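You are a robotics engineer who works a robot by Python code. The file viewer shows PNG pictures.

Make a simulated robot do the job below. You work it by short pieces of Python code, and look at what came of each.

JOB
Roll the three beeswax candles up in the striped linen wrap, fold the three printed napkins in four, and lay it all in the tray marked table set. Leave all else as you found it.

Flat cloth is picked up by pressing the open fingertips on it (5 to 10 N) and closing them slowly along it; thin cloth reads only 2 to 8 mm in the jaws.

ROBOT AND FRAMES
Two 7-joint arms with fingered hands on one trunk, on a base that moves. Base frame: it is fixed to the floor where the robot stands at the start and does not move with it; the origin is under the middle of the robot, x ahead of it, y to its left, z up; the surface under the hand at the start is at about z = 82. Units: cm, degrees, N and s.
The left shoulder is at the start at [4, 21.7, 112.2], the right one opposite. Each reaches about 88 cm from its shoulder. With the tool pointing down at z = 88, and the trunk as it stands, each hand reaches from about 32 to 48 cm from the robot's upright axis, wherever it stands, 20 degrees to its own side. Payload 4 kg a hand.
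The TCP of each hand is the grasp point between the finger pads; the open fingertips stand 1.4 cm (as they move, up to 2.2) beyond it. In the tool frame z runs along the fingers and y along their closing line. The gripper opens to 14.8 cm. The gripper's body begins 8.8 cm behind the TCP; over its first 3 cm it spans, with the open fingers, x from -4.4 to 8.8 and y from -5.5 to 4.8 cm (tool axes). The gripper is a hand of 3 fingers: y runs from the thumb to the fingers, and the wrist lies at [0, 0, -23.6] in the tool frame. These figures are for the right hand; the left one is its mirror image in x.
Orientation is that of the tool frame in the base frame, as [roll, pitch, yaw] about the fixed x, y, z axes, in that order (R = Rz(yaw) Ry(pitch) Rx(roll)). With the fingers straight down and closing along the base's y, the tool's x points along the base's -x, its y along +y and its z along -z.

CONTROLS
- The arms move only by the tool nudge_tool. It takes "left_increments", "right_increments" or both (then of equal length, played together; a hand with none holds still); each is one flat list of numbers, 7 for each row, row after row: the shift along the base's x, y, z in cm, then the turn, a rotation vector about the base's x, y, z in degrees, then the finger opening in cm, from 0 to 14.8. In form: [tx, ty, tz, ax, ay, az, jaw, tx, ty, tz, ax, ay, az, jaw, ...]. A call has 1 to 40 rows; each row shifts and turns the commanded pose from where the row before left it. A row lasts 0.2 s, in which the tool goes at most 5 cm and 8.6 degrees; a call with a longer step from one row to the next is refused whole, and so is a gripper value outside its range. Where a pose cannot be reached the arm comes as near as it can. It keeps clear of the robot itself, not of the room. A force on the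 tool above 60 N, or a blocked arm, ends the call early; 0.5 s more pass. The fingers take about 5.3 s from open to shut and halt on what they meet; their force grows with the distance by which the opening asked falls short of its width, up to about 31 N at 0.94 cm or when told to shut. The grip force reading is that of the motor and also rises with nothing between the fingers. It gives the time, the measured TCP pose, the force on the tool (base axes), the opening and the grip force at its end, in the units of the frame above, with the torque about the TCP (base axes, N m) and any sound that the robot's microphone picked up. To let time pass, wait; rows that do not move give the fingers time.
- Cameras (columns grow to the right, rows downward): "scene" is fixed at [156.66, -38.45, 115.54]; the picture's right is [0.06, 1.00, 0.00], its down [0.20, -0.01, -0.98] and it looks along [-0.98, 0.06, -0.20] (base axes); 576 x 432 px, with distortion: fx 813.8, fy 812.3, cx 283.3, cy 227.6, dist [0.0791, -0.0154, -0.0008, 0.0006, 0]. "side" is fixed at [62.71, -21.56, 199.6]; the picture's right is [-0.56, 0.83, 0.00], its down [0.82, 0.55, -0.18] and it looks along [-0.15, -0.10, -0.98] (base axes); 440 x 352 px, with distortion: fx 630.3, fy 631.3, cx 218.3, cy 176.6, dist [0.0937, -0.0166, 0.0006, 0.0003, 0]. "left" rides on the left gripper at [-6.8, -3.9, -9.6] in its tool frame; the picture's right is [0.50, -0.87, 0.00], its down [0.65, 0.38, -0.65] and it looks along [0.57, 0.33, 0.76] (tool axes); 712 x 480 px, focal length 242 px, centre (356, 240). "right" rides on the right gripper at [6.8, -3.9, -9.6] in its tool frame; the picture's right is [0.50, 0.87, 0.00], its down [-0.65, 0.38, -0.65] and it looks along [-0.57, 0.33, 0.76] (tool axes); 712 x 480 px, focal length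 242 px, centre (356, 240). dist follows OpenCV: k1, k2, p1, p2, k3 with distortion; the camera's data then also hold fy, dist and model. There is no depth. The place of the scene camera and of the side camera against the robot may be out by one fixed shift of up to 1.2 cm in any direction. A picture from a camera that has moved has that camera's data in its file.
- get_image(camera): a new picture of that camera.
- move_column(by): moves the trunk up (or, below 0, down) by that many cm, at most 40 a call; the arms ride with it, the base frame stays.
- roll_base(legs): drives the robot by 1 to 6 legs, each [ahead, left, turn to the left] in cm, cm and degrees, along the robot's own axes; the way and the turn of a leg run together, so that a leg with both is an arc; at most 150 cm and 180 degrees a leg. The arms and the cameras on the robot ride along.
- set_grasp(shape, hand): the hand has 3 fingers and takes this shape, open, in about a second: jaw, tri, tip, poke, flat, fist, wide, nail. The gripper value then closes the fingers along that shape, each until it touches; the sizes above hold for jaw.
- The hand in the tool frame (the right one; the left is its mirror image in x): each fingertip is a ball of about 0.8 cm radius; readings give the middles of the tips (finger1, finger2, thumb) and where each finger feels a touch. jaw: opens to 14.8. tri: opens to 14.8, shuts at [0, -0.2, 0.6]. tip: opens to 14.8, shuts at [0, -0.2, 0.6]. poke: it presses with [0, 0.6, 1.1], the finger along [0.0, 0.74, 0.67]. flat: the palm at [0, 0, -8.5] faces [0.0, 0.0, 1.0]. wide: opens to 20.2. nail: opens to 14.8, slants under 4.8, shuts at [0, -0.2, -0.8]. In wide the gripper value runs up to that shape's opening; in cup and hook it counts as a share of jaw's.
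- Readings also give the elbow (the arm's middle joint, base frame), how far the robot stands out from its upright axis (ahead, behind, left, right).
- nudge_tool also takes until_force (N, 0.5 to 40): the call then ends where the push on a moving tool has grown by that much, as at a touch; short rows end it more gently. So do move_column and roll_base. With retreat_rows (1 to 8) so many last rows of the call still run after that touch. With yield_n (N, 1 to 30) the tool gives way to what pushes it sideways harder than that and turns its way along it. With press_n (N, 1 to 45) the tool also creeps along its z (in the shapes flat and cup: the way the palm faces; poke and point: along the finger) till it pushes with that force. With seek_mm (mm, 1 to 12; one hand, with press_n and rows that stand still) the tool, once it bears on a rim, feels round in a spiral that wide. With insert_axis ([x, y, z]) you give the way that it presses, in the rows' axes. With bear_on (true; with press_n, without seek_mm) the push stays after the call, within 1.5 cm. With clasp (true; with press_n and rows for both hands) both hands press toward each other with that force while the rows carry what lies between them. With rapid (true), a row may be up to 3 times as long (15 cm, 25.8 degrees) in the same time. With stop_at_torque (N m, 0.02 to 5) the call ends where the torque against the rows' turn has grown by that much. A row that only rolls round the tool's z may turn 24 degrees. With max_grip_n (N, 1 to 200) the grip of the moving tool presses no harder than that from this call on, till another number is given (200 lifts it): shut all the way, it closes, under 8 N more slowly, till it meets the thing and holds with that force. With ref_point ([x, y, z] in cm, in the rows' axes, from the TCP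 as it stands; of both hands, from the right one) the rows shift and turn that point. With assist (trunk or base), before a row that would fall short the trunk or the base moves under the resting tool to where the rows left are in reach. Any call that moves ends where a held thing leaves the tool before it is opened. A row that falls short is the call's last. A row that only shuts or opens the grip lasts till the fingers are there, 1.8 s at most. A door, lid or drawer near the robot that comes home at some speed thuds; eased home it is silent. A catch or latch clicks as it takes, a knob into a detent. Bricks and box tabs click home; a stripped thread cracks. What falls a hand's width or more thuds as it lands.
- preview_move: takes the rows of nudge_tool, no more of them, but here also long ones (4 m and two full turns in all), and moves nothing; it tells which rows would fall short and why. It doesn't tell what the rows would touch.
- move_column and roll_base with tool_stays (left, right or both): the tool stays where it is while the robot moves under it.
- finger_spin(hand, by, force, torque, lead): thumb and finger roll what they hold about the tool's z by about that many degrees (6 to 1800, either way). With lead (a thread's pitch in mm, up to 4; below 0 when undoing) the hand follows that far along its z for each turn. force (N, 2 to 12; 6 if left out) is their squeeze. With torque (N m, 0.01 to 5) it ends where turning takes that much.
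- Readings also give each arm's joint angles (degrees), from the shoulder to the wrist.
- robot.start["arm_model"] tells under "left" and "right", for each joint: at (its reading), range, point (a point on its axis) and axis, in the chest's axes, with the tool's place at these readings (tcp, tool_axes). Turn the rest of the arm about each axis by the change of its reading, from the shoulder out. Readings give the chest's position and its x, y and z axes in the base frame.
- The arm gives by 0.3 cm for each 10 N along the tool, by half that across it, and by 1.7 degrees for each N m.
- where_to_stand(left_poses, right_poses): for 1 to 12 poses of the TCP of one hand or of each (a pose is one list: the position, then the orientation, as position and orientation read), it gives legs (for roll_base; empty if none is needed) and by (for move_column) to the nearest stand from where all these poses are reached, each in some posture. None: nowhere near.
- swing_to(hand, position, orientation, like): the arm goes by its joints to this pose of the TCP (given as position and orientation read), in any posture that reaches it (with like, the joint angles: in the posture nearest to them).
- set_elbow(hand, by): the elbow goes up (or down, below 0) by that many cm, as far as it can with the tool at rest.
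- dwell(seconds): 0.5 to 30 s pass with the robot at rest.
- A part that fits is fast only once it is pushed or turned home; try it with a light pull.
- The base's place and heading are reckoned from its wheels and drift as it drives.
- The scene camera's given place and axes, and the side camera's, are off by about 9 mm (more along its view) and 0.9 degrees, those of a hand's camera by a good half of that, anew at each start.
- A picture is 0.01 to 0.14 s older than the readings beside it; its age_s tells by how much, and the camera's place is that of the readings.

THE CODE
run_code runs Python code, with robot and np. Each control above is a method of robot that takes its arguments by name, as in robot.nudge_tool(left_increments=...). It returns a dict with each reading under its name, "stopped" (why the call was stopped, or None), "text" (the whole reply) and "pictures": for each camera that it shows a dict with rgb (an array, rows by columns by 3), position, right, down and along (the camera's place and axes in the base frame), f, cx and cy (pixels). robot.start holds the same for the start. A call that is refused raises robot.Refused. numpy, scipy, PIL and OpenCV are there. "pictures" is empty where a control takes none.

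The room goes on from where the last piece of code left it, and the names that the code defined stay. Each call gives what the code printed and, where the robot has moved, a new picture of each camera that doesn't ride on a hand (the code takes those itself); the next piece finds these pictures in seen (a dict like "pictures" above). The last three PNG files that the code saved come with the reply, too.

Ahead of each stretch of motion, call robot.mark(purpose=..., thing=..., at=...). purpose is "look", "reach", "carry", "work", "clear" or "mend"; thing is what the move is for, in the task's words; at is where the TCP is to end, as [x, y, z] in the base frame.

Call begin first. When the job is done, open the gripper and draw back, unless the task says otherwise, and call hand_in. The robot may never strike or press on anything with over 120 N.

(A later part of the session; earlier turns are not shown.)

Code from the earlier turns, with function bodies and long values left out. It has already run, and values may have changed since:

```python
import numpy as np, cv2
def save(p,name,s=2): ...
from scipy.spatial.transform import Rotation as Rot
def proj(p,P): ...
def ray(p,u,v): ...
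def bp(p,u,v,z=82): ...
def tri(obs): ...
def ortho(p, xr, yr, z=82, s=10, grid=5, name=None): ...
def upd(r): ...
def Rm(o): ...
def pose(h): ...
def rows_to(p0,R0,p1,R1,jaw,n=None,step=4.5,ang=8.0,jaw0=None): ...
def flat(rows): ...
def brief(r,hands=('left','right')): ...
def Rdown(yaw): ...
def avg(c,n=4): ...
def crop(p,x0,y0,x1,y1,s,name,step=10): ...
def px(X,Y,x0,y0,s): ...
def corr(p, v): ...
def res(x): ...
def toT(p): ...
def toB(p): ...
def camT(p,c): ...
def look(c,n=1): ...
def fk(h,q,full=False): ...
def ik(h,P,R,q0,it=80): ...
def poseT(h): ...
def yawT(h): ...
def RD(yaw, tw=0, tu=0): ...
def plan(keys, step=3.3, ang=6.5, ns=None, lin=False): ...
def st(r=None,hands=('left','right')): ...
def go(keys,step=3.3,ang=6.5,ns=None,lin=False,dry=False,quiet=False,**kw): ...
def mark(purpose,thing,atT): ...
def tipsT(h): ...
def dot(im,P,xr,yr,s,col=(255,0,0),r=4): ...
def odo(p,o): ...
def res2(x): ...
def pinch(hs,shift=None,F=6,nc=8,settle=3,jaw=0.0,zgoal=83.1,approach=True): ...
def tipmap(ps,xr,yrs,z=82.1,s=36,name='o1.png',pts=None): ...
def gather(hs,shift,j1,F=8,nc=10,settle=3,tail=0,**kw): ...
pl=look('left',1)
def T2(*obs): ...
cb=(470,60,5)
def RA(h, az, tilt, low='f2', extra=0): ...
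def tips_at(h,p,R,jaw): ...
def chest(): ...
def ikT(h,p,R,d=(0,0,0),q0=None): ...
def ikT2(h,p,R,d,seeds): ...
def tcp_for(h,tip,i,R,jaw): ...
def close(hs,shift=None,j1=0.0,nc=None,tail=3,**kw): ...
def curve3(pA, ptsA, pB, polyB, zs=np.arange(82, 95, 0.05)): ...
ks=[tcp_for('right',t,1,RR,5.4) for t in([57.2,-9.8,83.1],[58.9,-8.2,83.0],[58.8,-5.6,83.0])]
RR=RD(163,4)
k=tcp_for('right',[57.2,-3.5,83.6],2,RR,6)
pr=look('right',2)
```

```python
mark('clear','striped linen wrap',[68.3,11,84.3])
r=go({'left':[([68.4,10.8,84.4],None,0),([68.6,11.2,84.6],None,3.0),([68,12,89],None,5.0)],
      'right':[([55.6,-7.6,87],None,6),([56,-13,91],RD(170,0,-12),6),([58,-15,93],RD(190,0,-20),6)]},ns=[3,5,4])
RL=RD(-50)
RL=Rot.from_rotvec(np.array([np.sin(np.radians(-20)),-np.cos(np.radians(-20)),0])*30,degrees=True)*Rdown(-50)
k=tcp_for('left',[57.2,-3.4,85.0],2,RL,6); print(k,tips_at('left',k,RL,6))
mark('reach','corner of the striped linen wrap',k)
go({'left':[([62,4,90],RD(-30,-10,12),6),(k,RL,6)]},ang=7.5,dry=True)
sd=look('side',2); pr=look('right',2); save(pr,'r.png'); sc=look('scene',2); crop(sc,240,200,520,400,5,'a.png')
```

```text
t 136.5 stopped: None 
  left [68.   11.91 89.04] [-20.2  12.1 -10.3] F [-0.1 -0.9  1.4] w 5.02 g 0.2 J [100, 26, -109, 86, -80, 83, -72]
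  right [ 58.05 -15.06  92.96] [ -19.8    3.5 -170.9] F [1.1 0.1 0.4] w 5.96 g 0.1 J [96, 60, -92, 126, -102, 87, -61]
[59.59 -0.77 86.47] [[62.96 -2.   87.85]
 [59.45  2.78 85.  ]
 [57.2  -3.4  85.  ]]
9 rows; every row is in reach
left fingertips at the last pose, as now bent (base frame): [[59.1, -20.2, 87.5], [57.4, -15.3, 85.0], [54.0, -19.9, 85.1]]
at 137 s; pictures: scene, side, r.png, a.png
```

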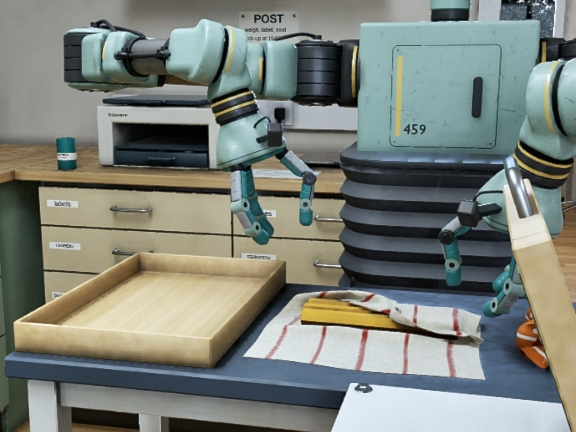

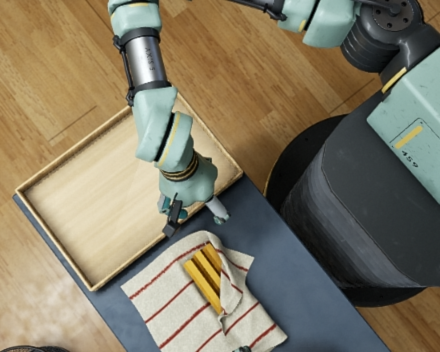

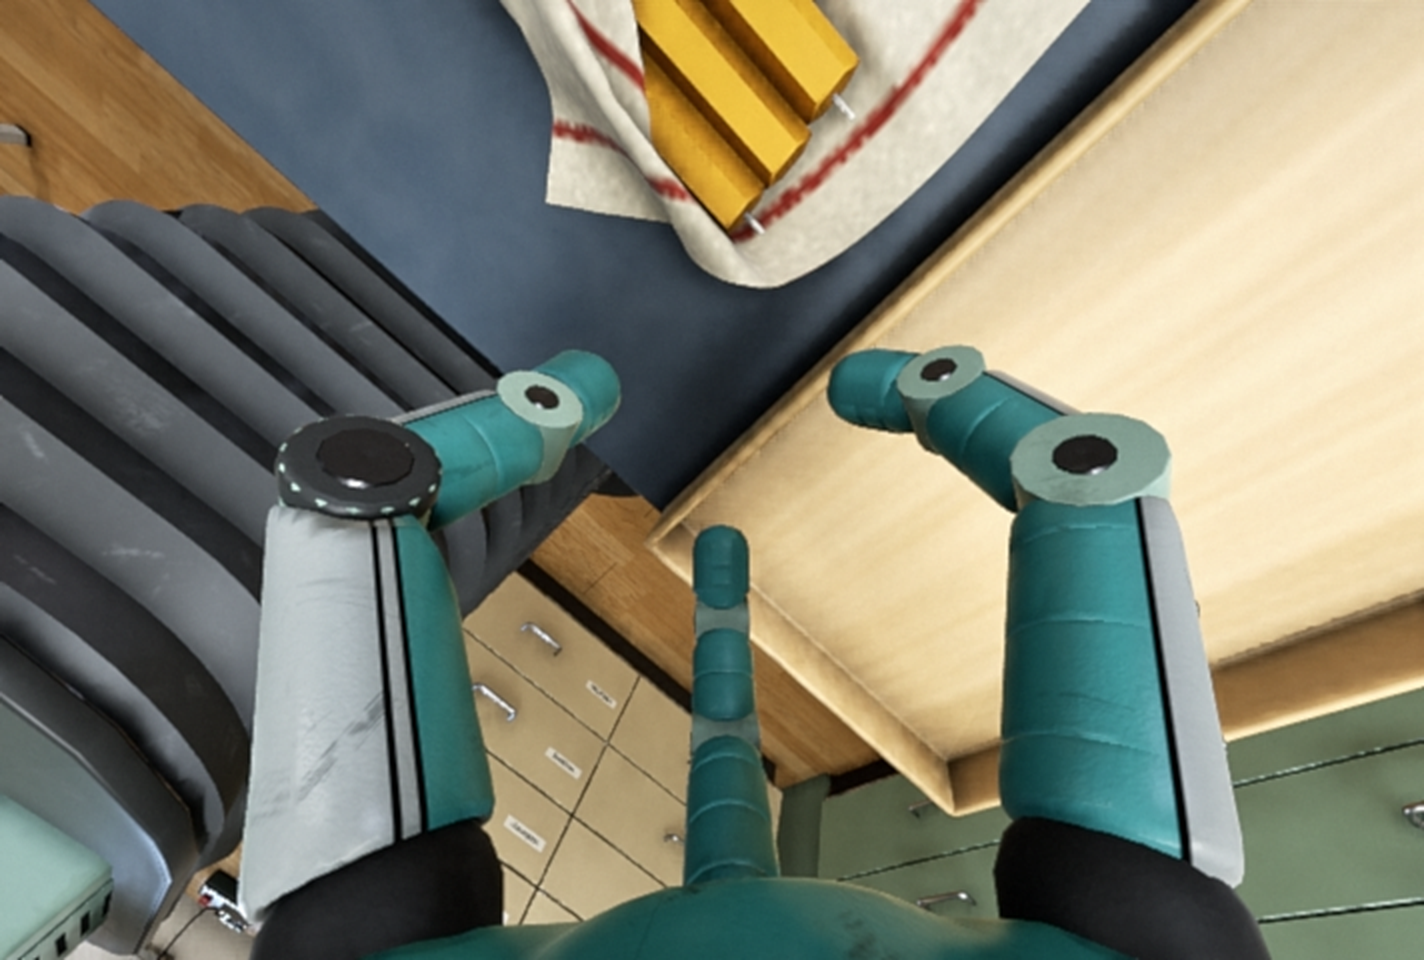

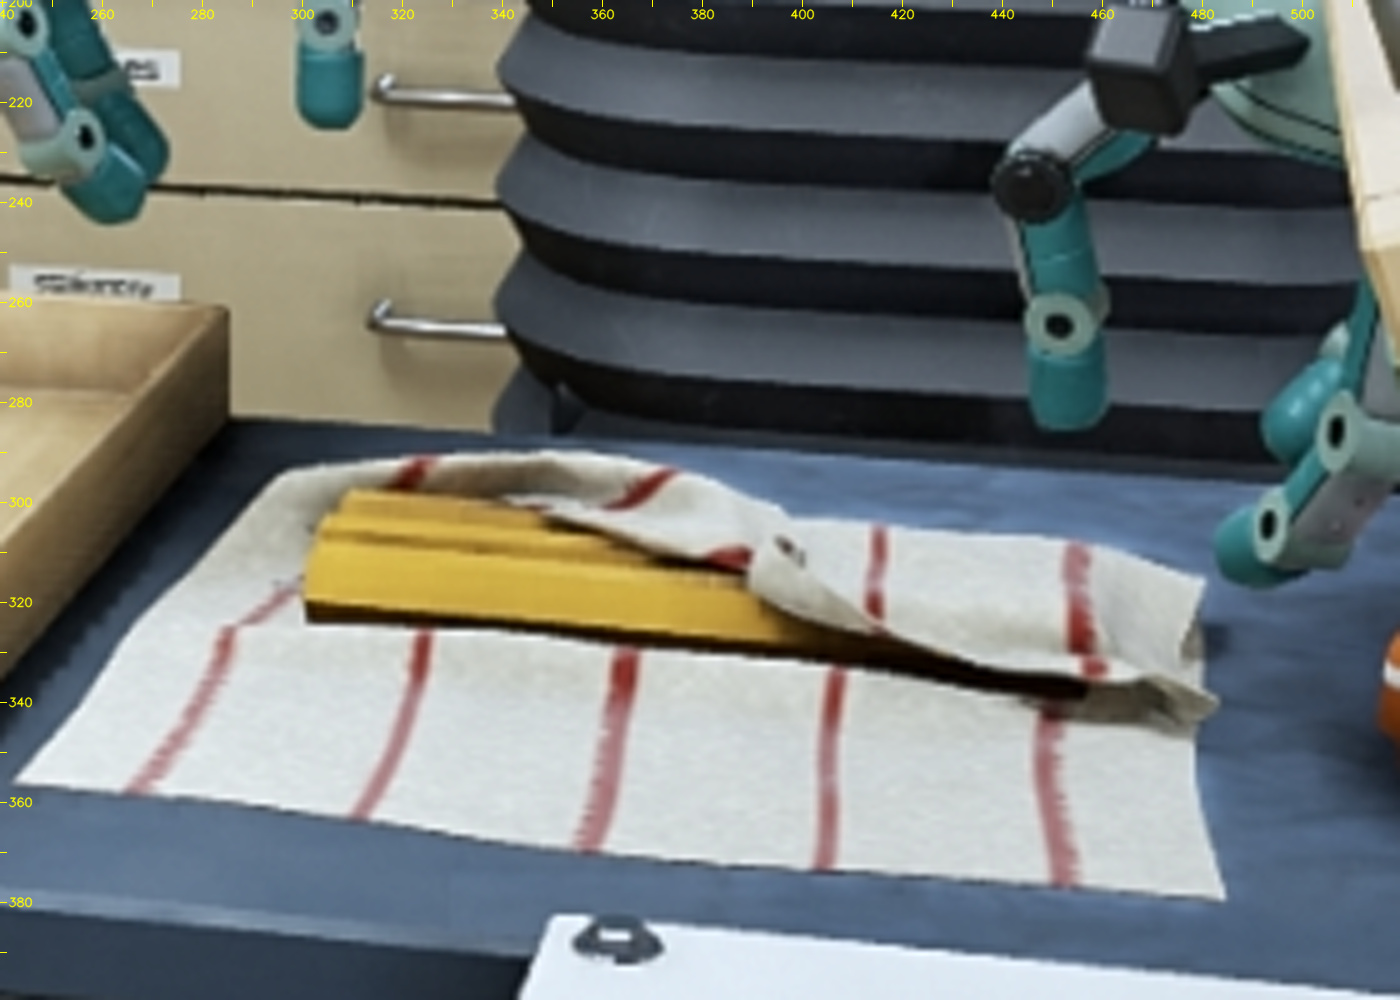

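```python
r=go({'left':[([62,4,90],RD(-30,-10,12),6),(k-[0,0,1.0],RL,6)],'right':[([60,-18,94],RD(185,0,-15),6),([62,-20,95],RD(180,0,-10),6)]},ang=7.5)
pl=look('left',2); save(pl,'l.png'); print(tipsT('left')); tipmap([('left',pl)],(50,66),[(-14,8)],z=82.4)
```

```text
t 138.9 stopped: None 
  left [59.55 -0.63 85.46] [ 16.1 -25.6 -53.7] F [-0.7 -2.  -1.3] w 6.0 g 0.1 J [110, -1, -123, 127, -147, 74, -19]
  right [ 61.99 -20.01  95.  ] [-10.   -0.3 180. ] F [ 0.9 -0.7  0.2] w 5.96 g 0.0 J [105, 57, -98, 116, -106, 99, -63]
[[62.88 -1.9  86.84]
 [59.37  2.96 83.94]
 [57.14 -3.3  83.95]]
at 139 s; pictures: scene, side, l.png, o1.png
```

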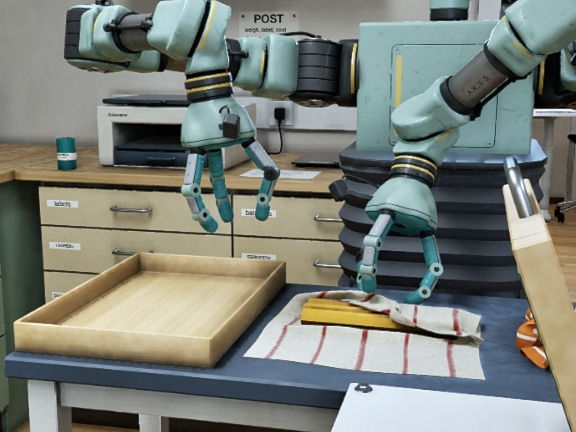

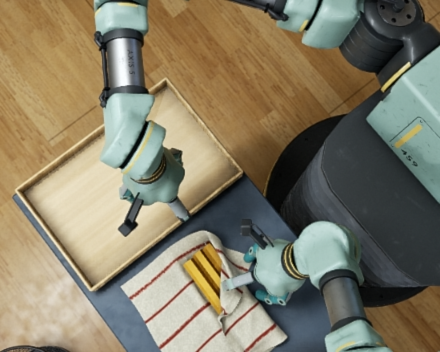

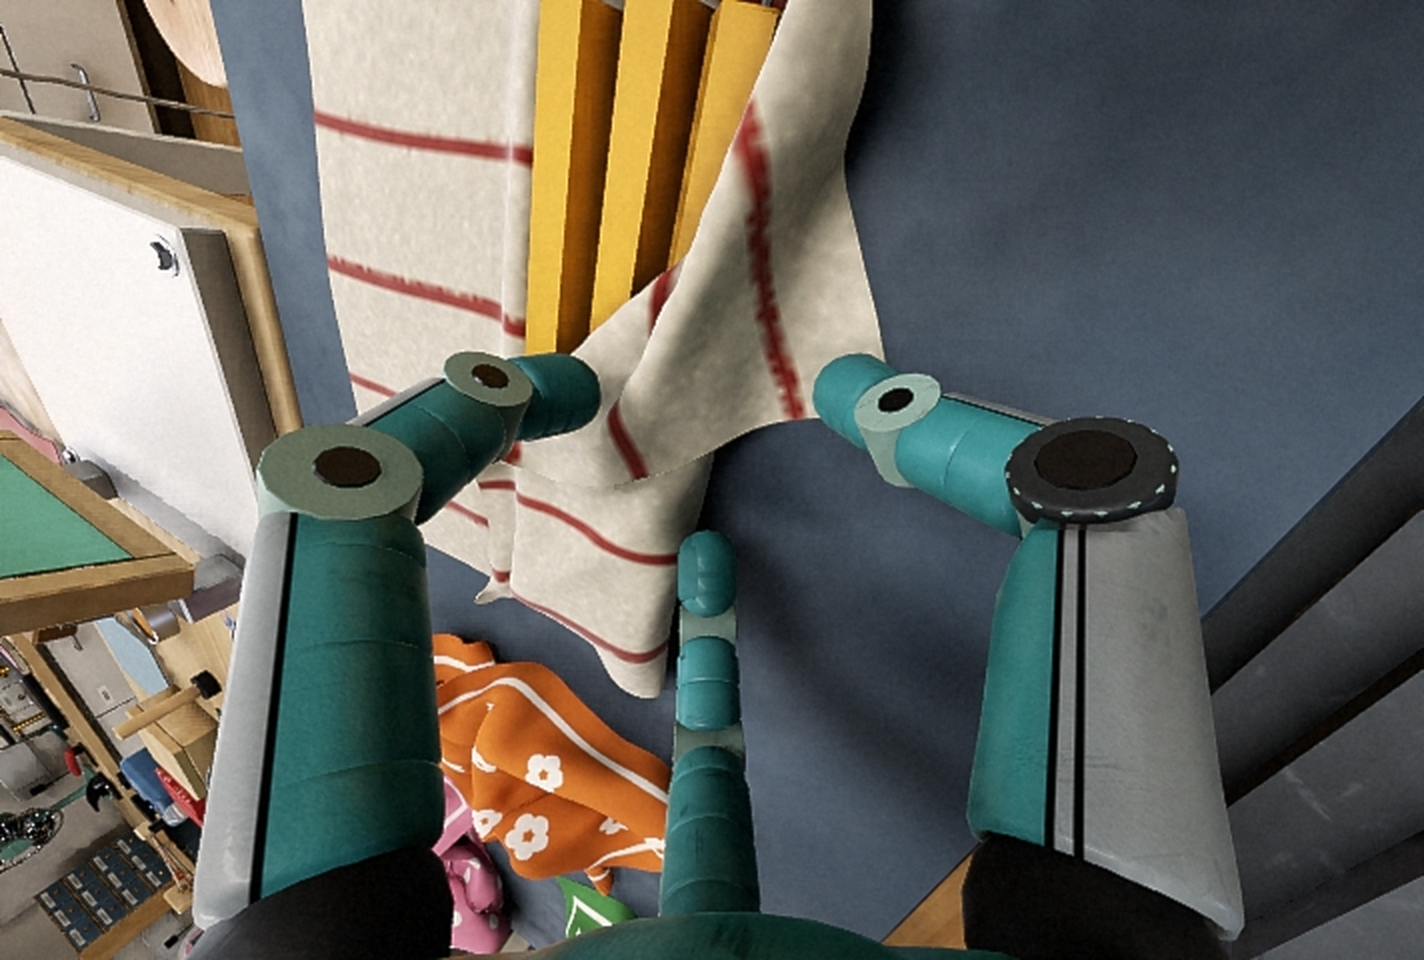

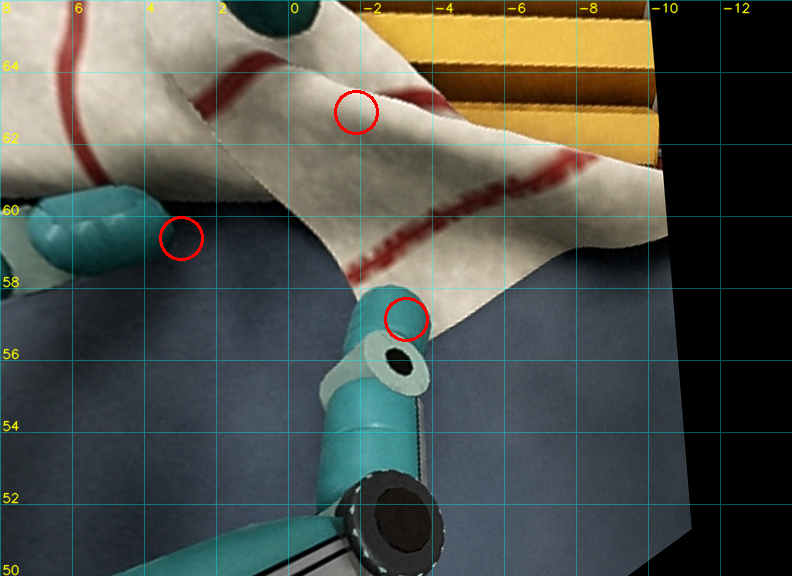

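```python
def Rtilt(az,tilt,yaw):
    a=np.radians(az); return Rot.from_rotvec(np.array([np.sin(a),-np.cos(a),0])*tilt,degrees=True)*Rdown(yaw)
RL=Rtilt(-20,38,-50)
k0=tcp_for('left',[57.25,-3.15,83.4],2,RL,6); k1=k0-[0,0,0.8]
r=go({'left':[(k0,RL,6),(k1,RL,6)]},ns=[2,3],until_force=3,lin=True); print(tipsT('left'))
zt=82.88
js=np.linspace(6,3,7)[1:]; th=np.linspace([57.25,-3.15,zt],[57.3,-0.9,zt],7)[1:]
mark('work','corner of the striped linen wrap',tcp_for('left',th[-1],2,RL,3))
r=go({'left':[(tcp_for('left',t,2,RL,j),RL,float(j)) for t,j in zip(th,js)]},ns=[1]*6,lin=True); print(tipsT('left'))
pl=look('left',2); save(pl,'l.png')
```

```text
t 140.6 stopped: stopped in row 5 (left hand): the force on the tool changed by as much as was asked; the commanded pose now lies on the row's line, as far along as the tool got 
  left [59.37 -0.56 84.67] [ 21.1 -32.4 -56.2] F [-1.1 -1.6  0.6] w 5.84 g 0.1 J [109, -4, -128, 132, -163, 84, -10]
   {'left_touch': [None, None, [0.42, -3.99, 1.55]], 'stopped in row 5 (left hand)': "the force on the tool changed by as much as was asked; the commanded pose now lies on the row's line, as far along as the tool got"}
[[62.49 -1.75 86.54]
 [59.41  2.94 82.95]
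 [57.23 -3.15 83.08]]
t 142.3 stopped: stopped in row 6 (left hand): the held thing left the tool; the commanded pose is now the measured one 
  left [58.76  0.85 84.1 ] [ 21.5 -31.9 -56.4] F [-0.6 -1.8 -1.4] w 2.08 g 0.0 J [115, -10, -136, 134, -164, 76, 4]
   {'stopped in row 6 (left hand)': 'the held thing left the tool; the commanded pose is now the measured one'}
[[59.66  0.32 84.69]
 [58.76  2.02 83.57]
 [57.82 -0.4  83.37]]
at 143 s; pictures: scene, side, l.png
```

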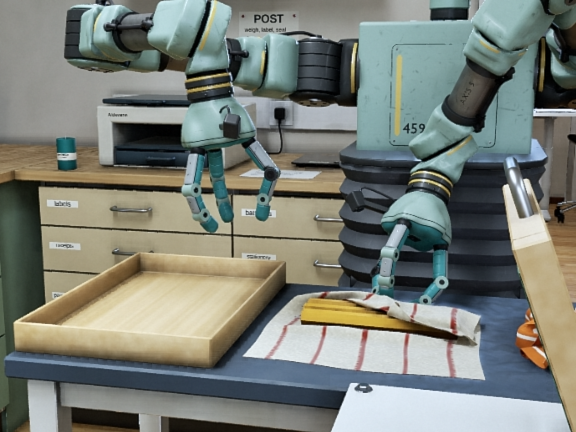

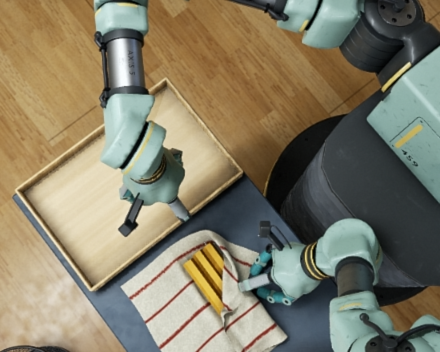

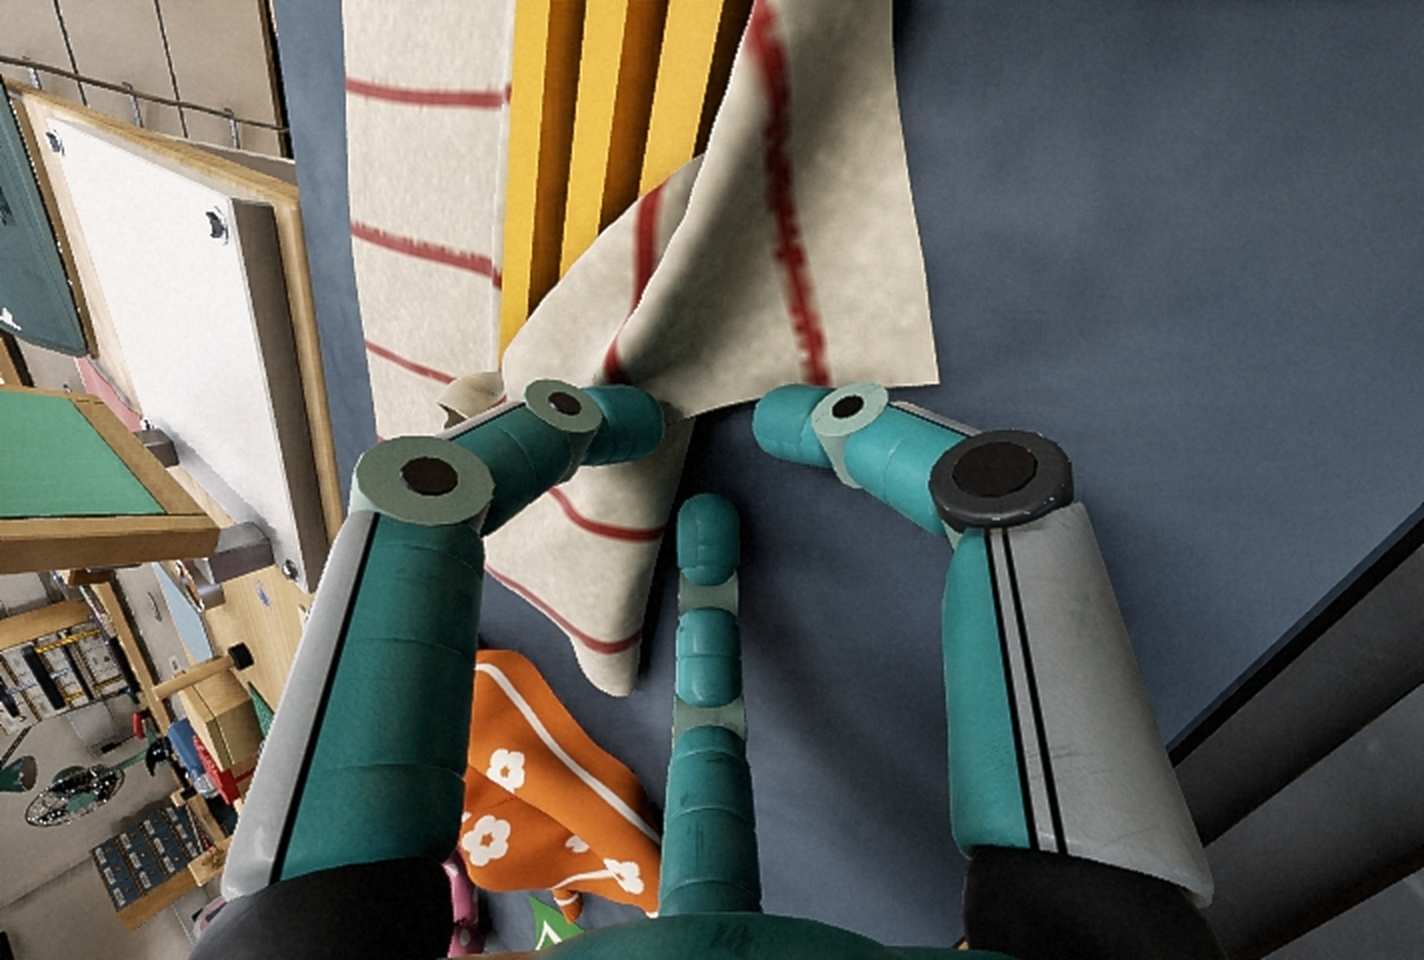

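```python
sc=look('scene',3); sd=look('side',3); pl=look('left',2)
crop(sc,280,260,440,350,9,'a.png'); crop(sd,180,220,290,330,10,'b.png'); tipmap([('left',pl)],(50,70),[(-14,8)],z=85)
```

```text
at 143 s; pictures: a.png, b.png, o1.png
```

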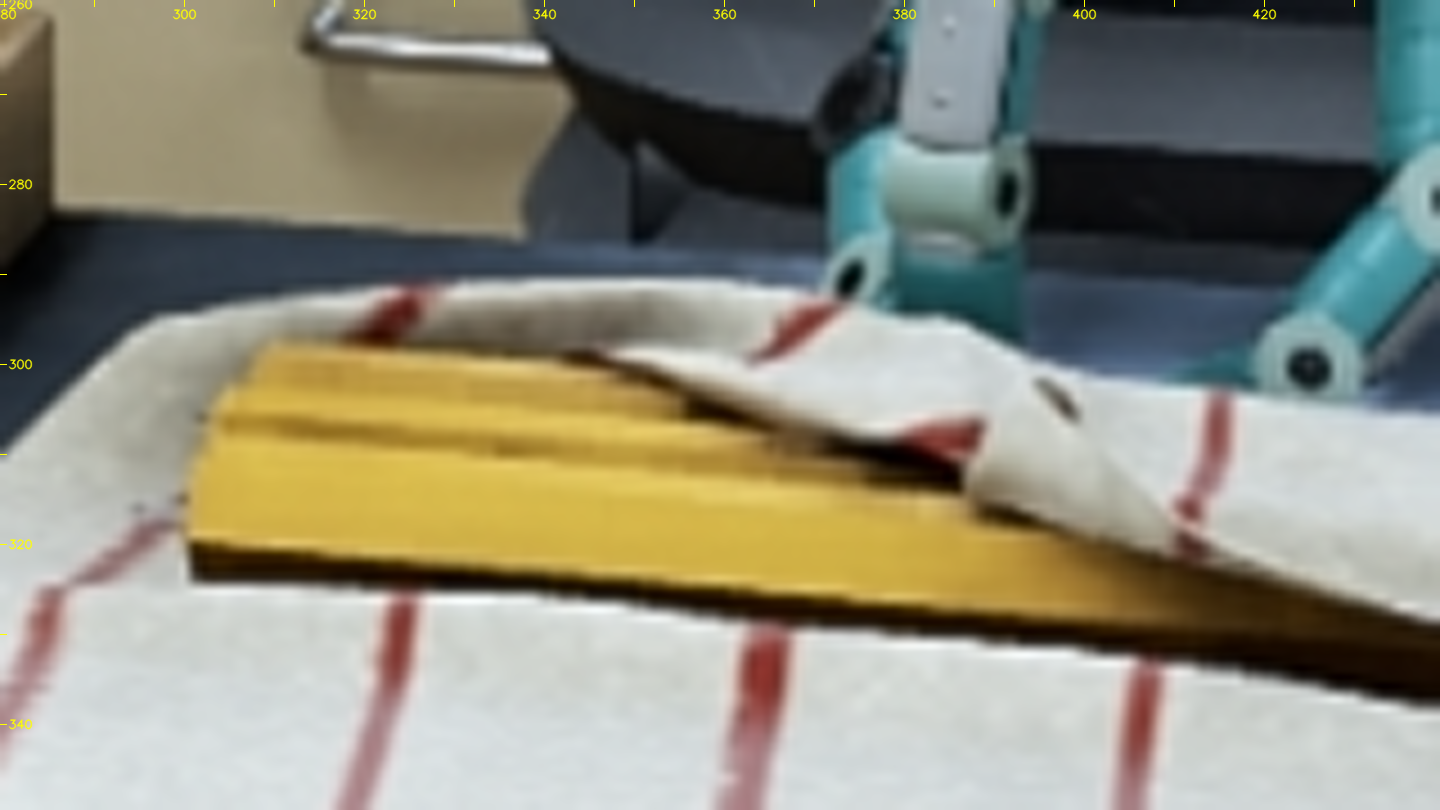

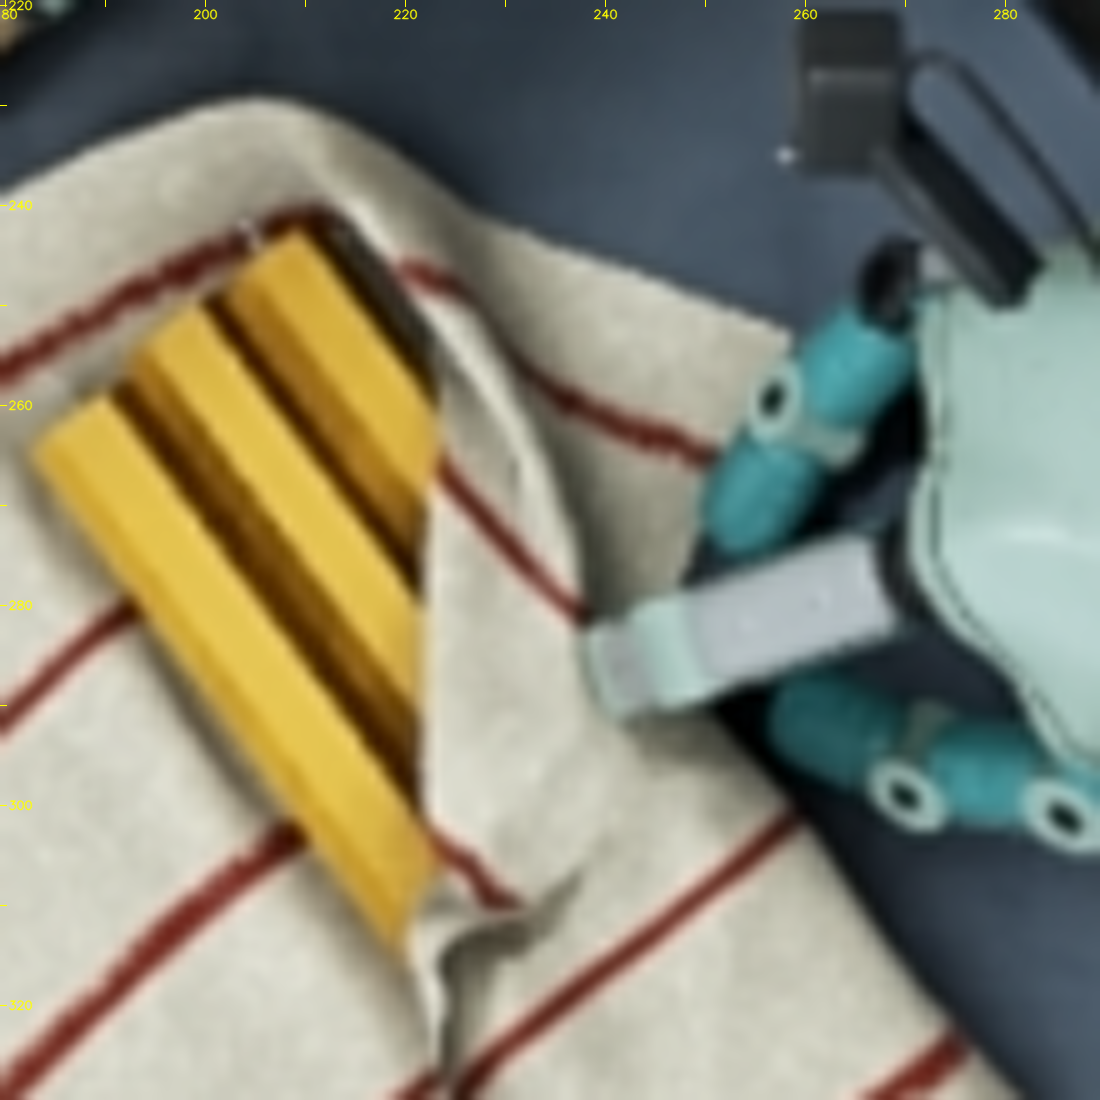

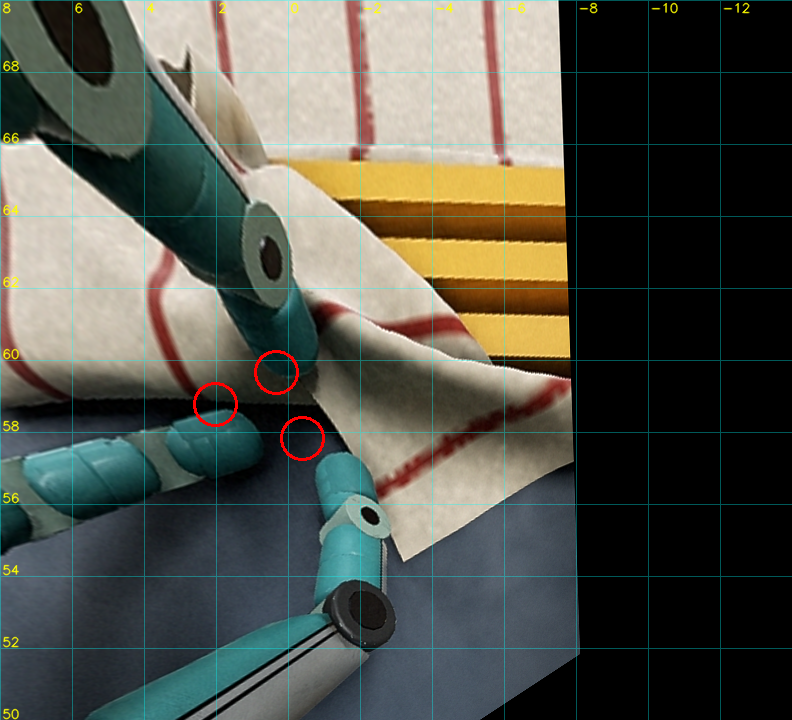

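```python
RL=Rtilt(0,20,-30)
def tcp_c(c,R): return np.array(c)-R.apply([0,0,0.6])
k0=tcp_c([60,-1.8,84.2],RL); print(tips_at('left',k0,RL,5))
mark('reach','corner of the striped linen wrap',k0)
r=go({'left':[([59,0,87.3],Rtilt(-10,28,-40),5),(k0+[0,0,1.8],RL,5),(k0,RL,5)]},ns=[4,3,3]); print(tipsT('left'))
pl=look('left',1); save(pl,'l0.png')
mark('work','corner of the striped linen wrap',k0+[-0.2,0,0.6])
r=close(['left'],{'left':[-0.2,0,0.55]})
pl=look('left',1); save(pl,'l.png')
```

```text
[[63.1  -1.8  85.33]
 [58.45  1.06 83.64]
 [58.45 -4.66 83.64]]
t 145.1 stopped: None 
  left [59.84 -1.84 84.79] [ 10.3 -17.  -31.6] F [ 0.2 -1.6 -0.3] w 5.12 g 0.1 J [113, -8, -123, 114, -121, 69, -15]
[[63.13 -1.81 85.39]
 [58.47  0.95 83.67]
 [58.49 -4.69 83.66]]
t 148.4 stopped: None 
  left [59.62 -1.79 85.28] [ 10.4 -17.  -31.6] F [ 0.4 -1.7 -1.2] w 1.72 g 31.2 J [114, -7, -122, 115, -120, 69, -15]
left [[-0.68, 0.43, 0.05], [0.65, -0.01, 0.04], [-0.04, -0.91, 0.21]] None [59.6  -1.94 85.16]
at 148 s; pictures: scene, side, l0.png, l.png
```

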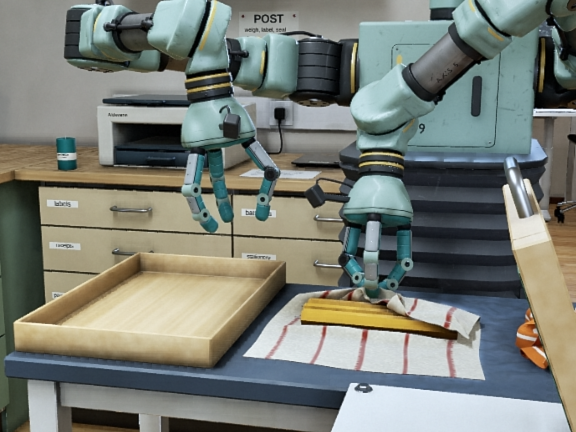

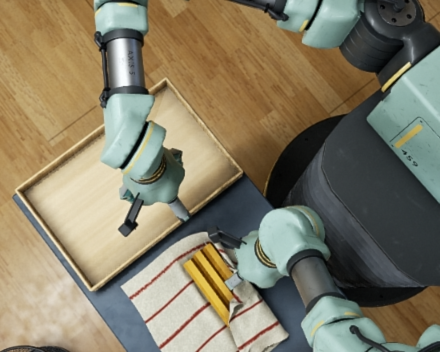

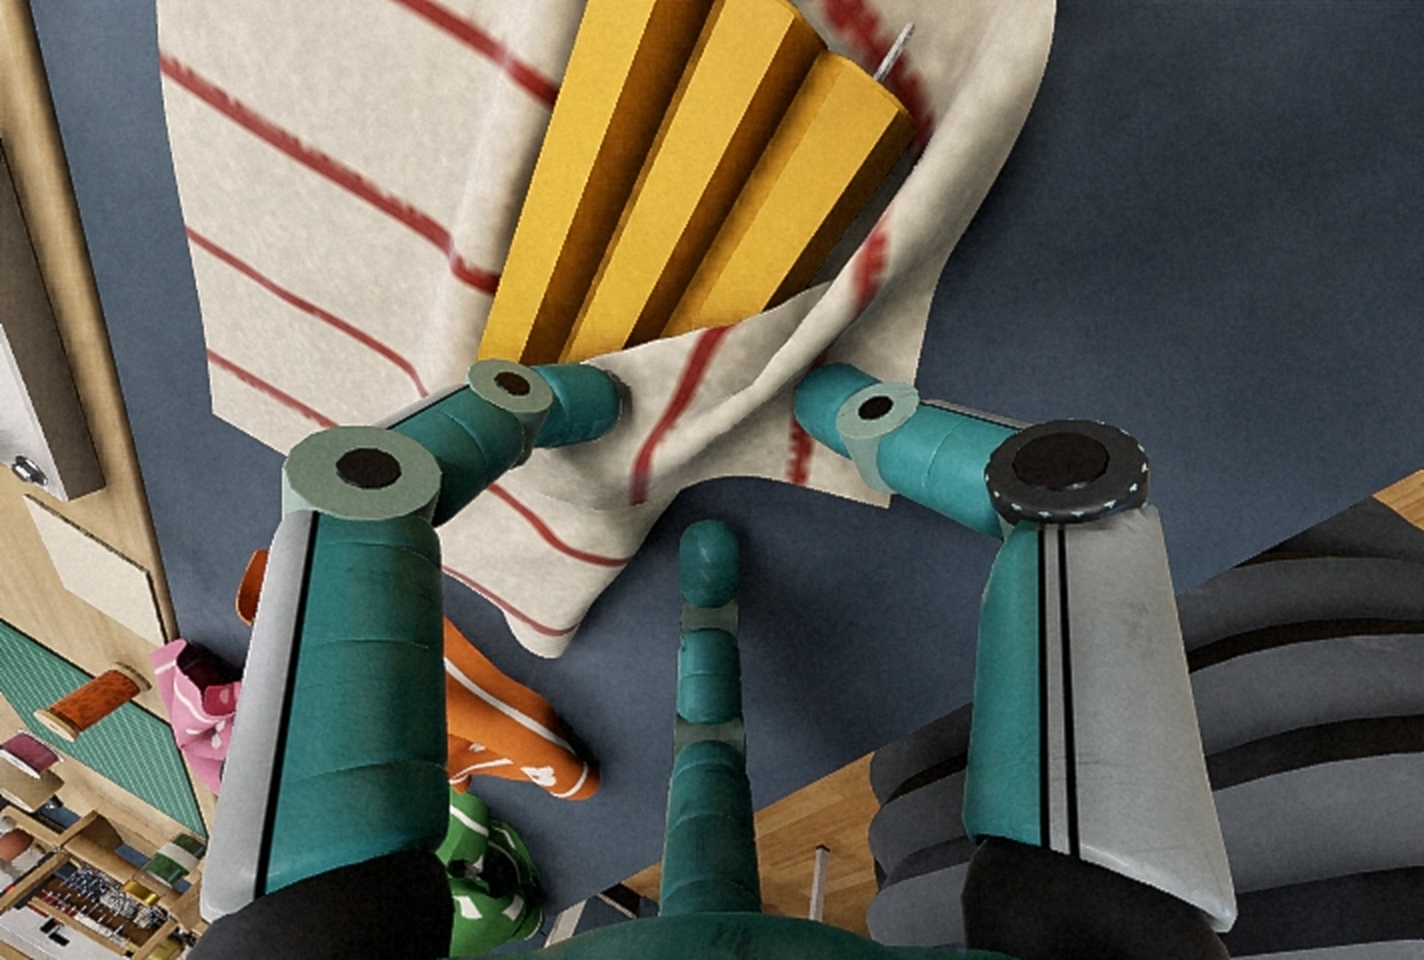

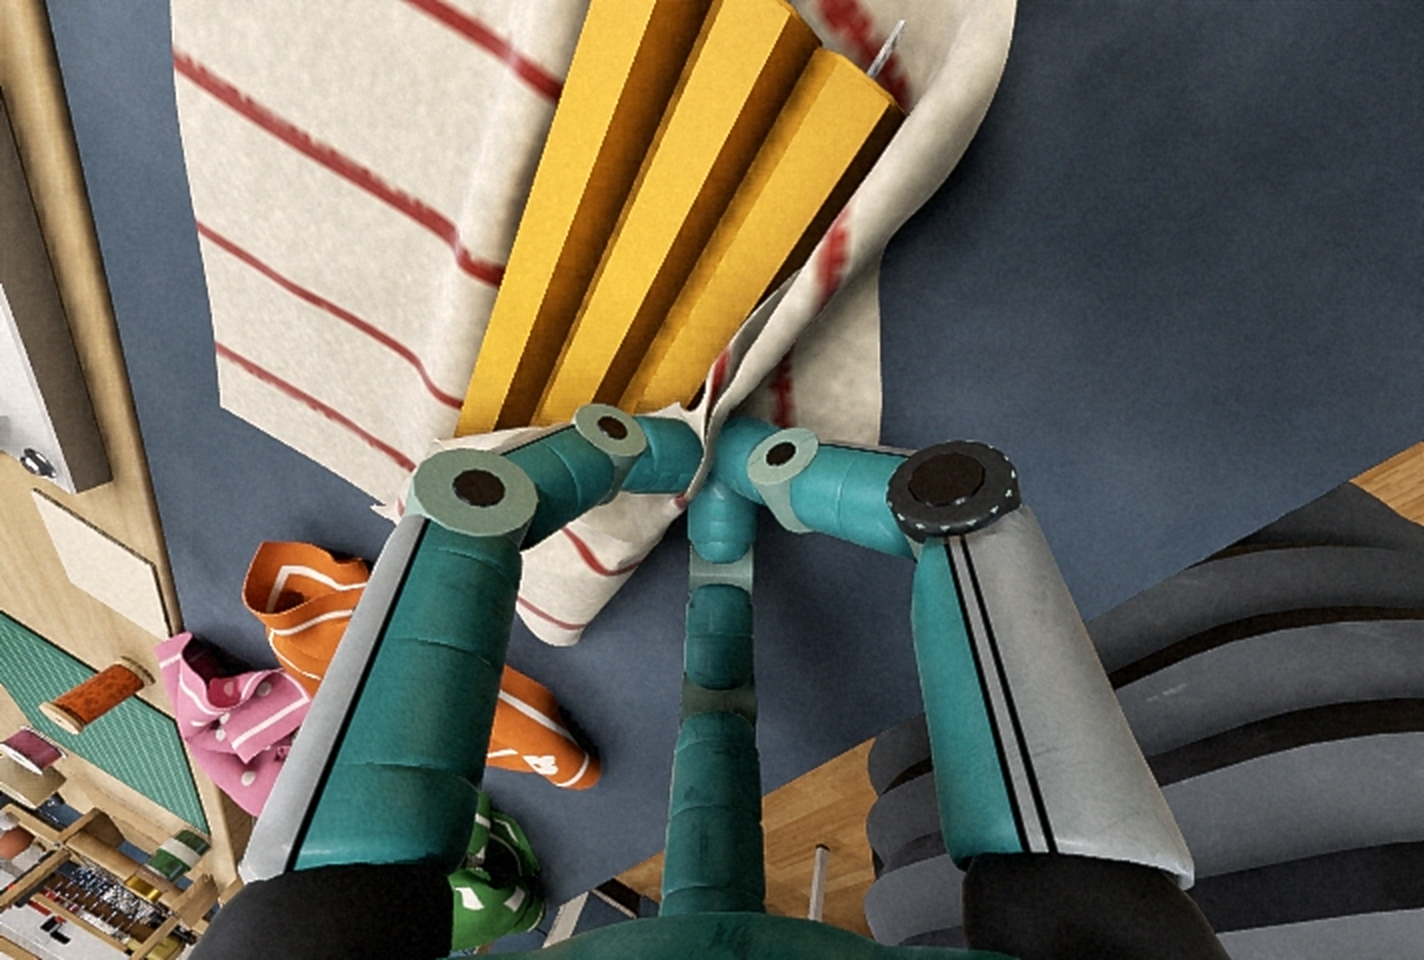

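```python
mark('work','striped linen wrap',[61,-4.5,89])
r=go({'left':[([61,-4.5,89],Rtilt(0,10,-30),0)]},ns=[6])
pl=look('left',1); save(pl,'l.png'); sc=look('scene',2); crop(sc,240,200,520,400,5,'a.png')
```

```text
t 150.2 stopped: None 
  left [60.95 -4.47 88.94] [  4.9  -8.7 -30.2] F [ 0.4 -0.7 -0.9] w 1.72 g 31.5 J [114, -6, -116, 102, -101, 71, -37]
at 151 s; pictures: scene, side, l.png, a.png
```

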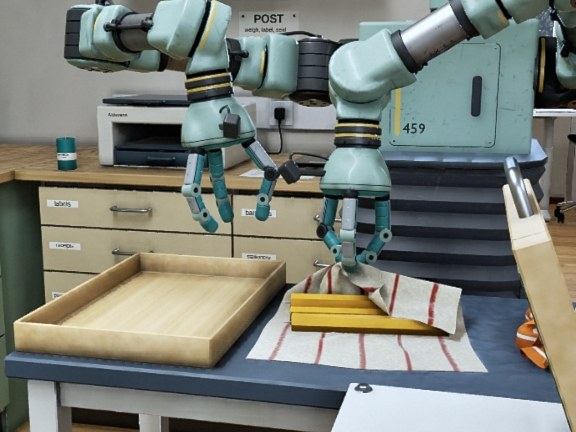

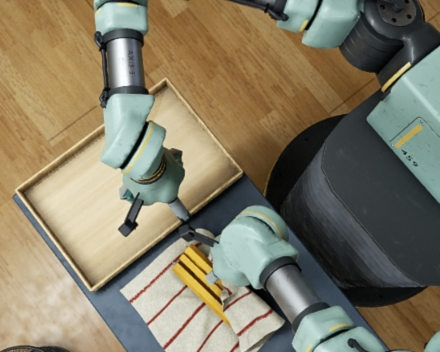

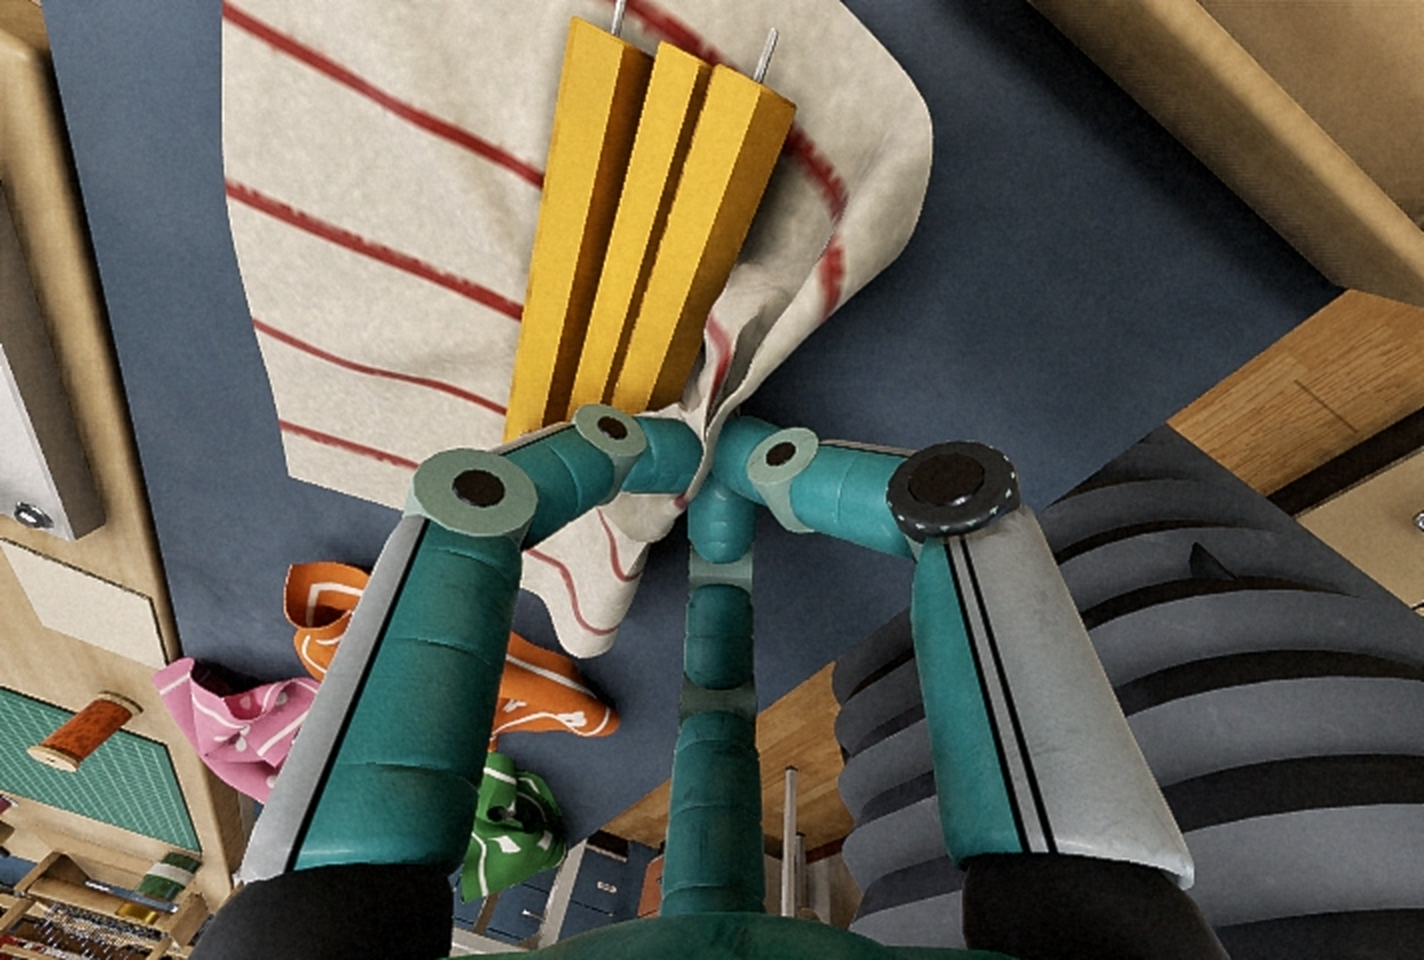

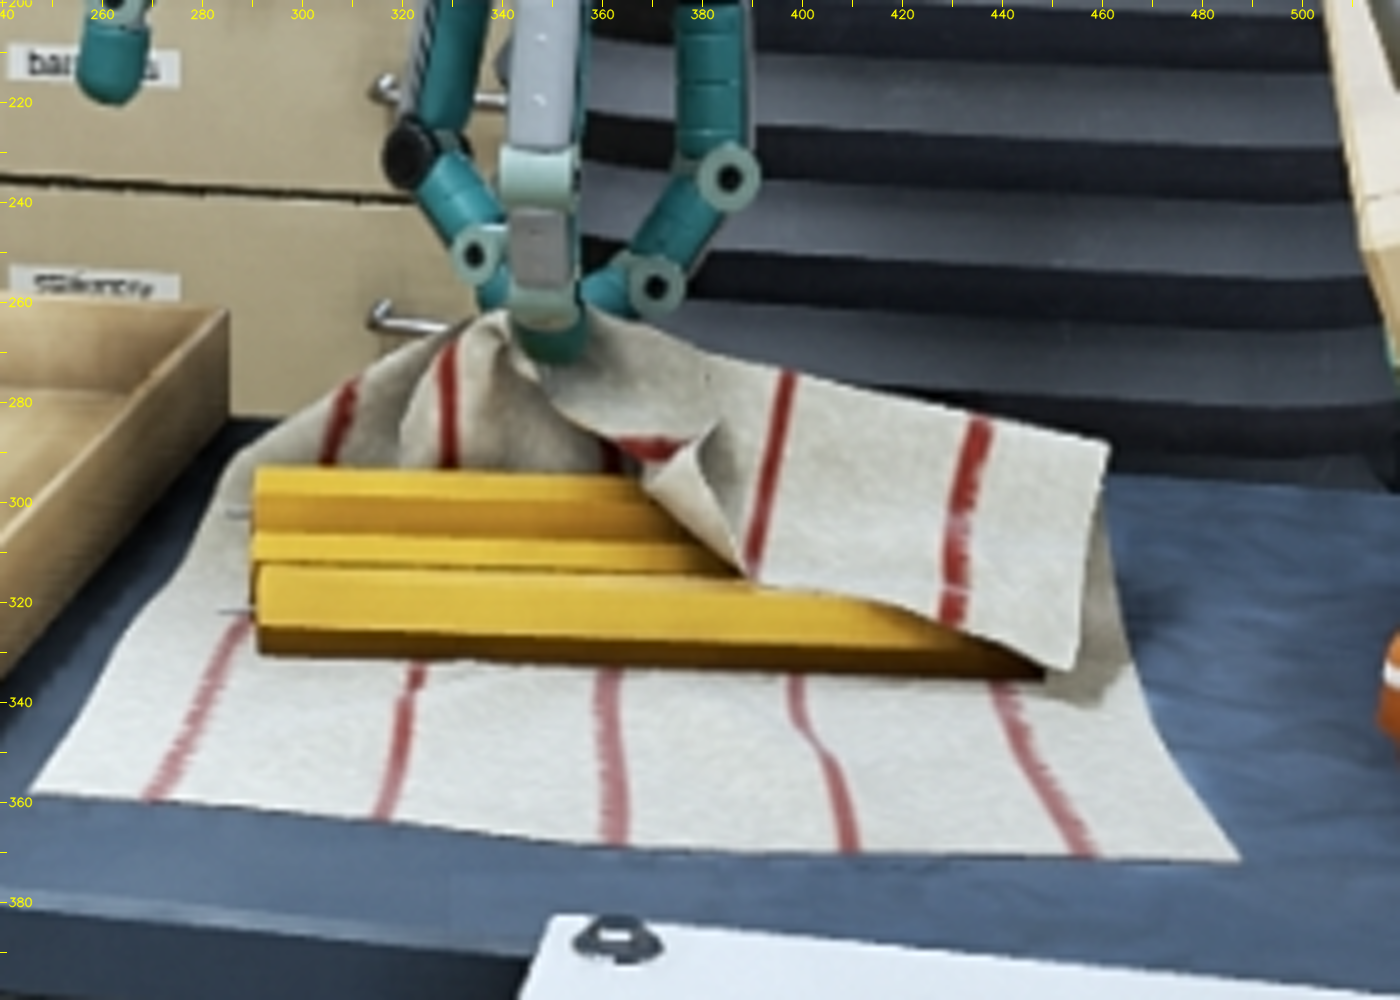

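```python
RR=RA('right',70,40)
mark('reach','corner of the striped linen wrap',[55,-14,88.5])
go({'right':[([55,-14.5,89],RR,4)]},ang=7.5,dry=True)
r=go({'right':[([55,-14.5,89],RR,4)]},ang=7.5)
pr=look('right',2); save(pr,'r.png')
```

```text
7 rows; every row is in reach
right fingertips at the last pose, as now bent (base frame): [[51.9, -30.7, 89.7], [46.7, -32.2, 86.1], [46.7, -26.7, 89.8]]
t 152.6 stopped: None 
  right [ 55.   -14.54  89.07] [ -22.7   34.  -147.2] F [1.1 0.4 0.9] w 4.06 g 0.1 J [83, 77, -94, 138, -107, 52, -84]
at 153 s; pictures: scene, side, r.png
```

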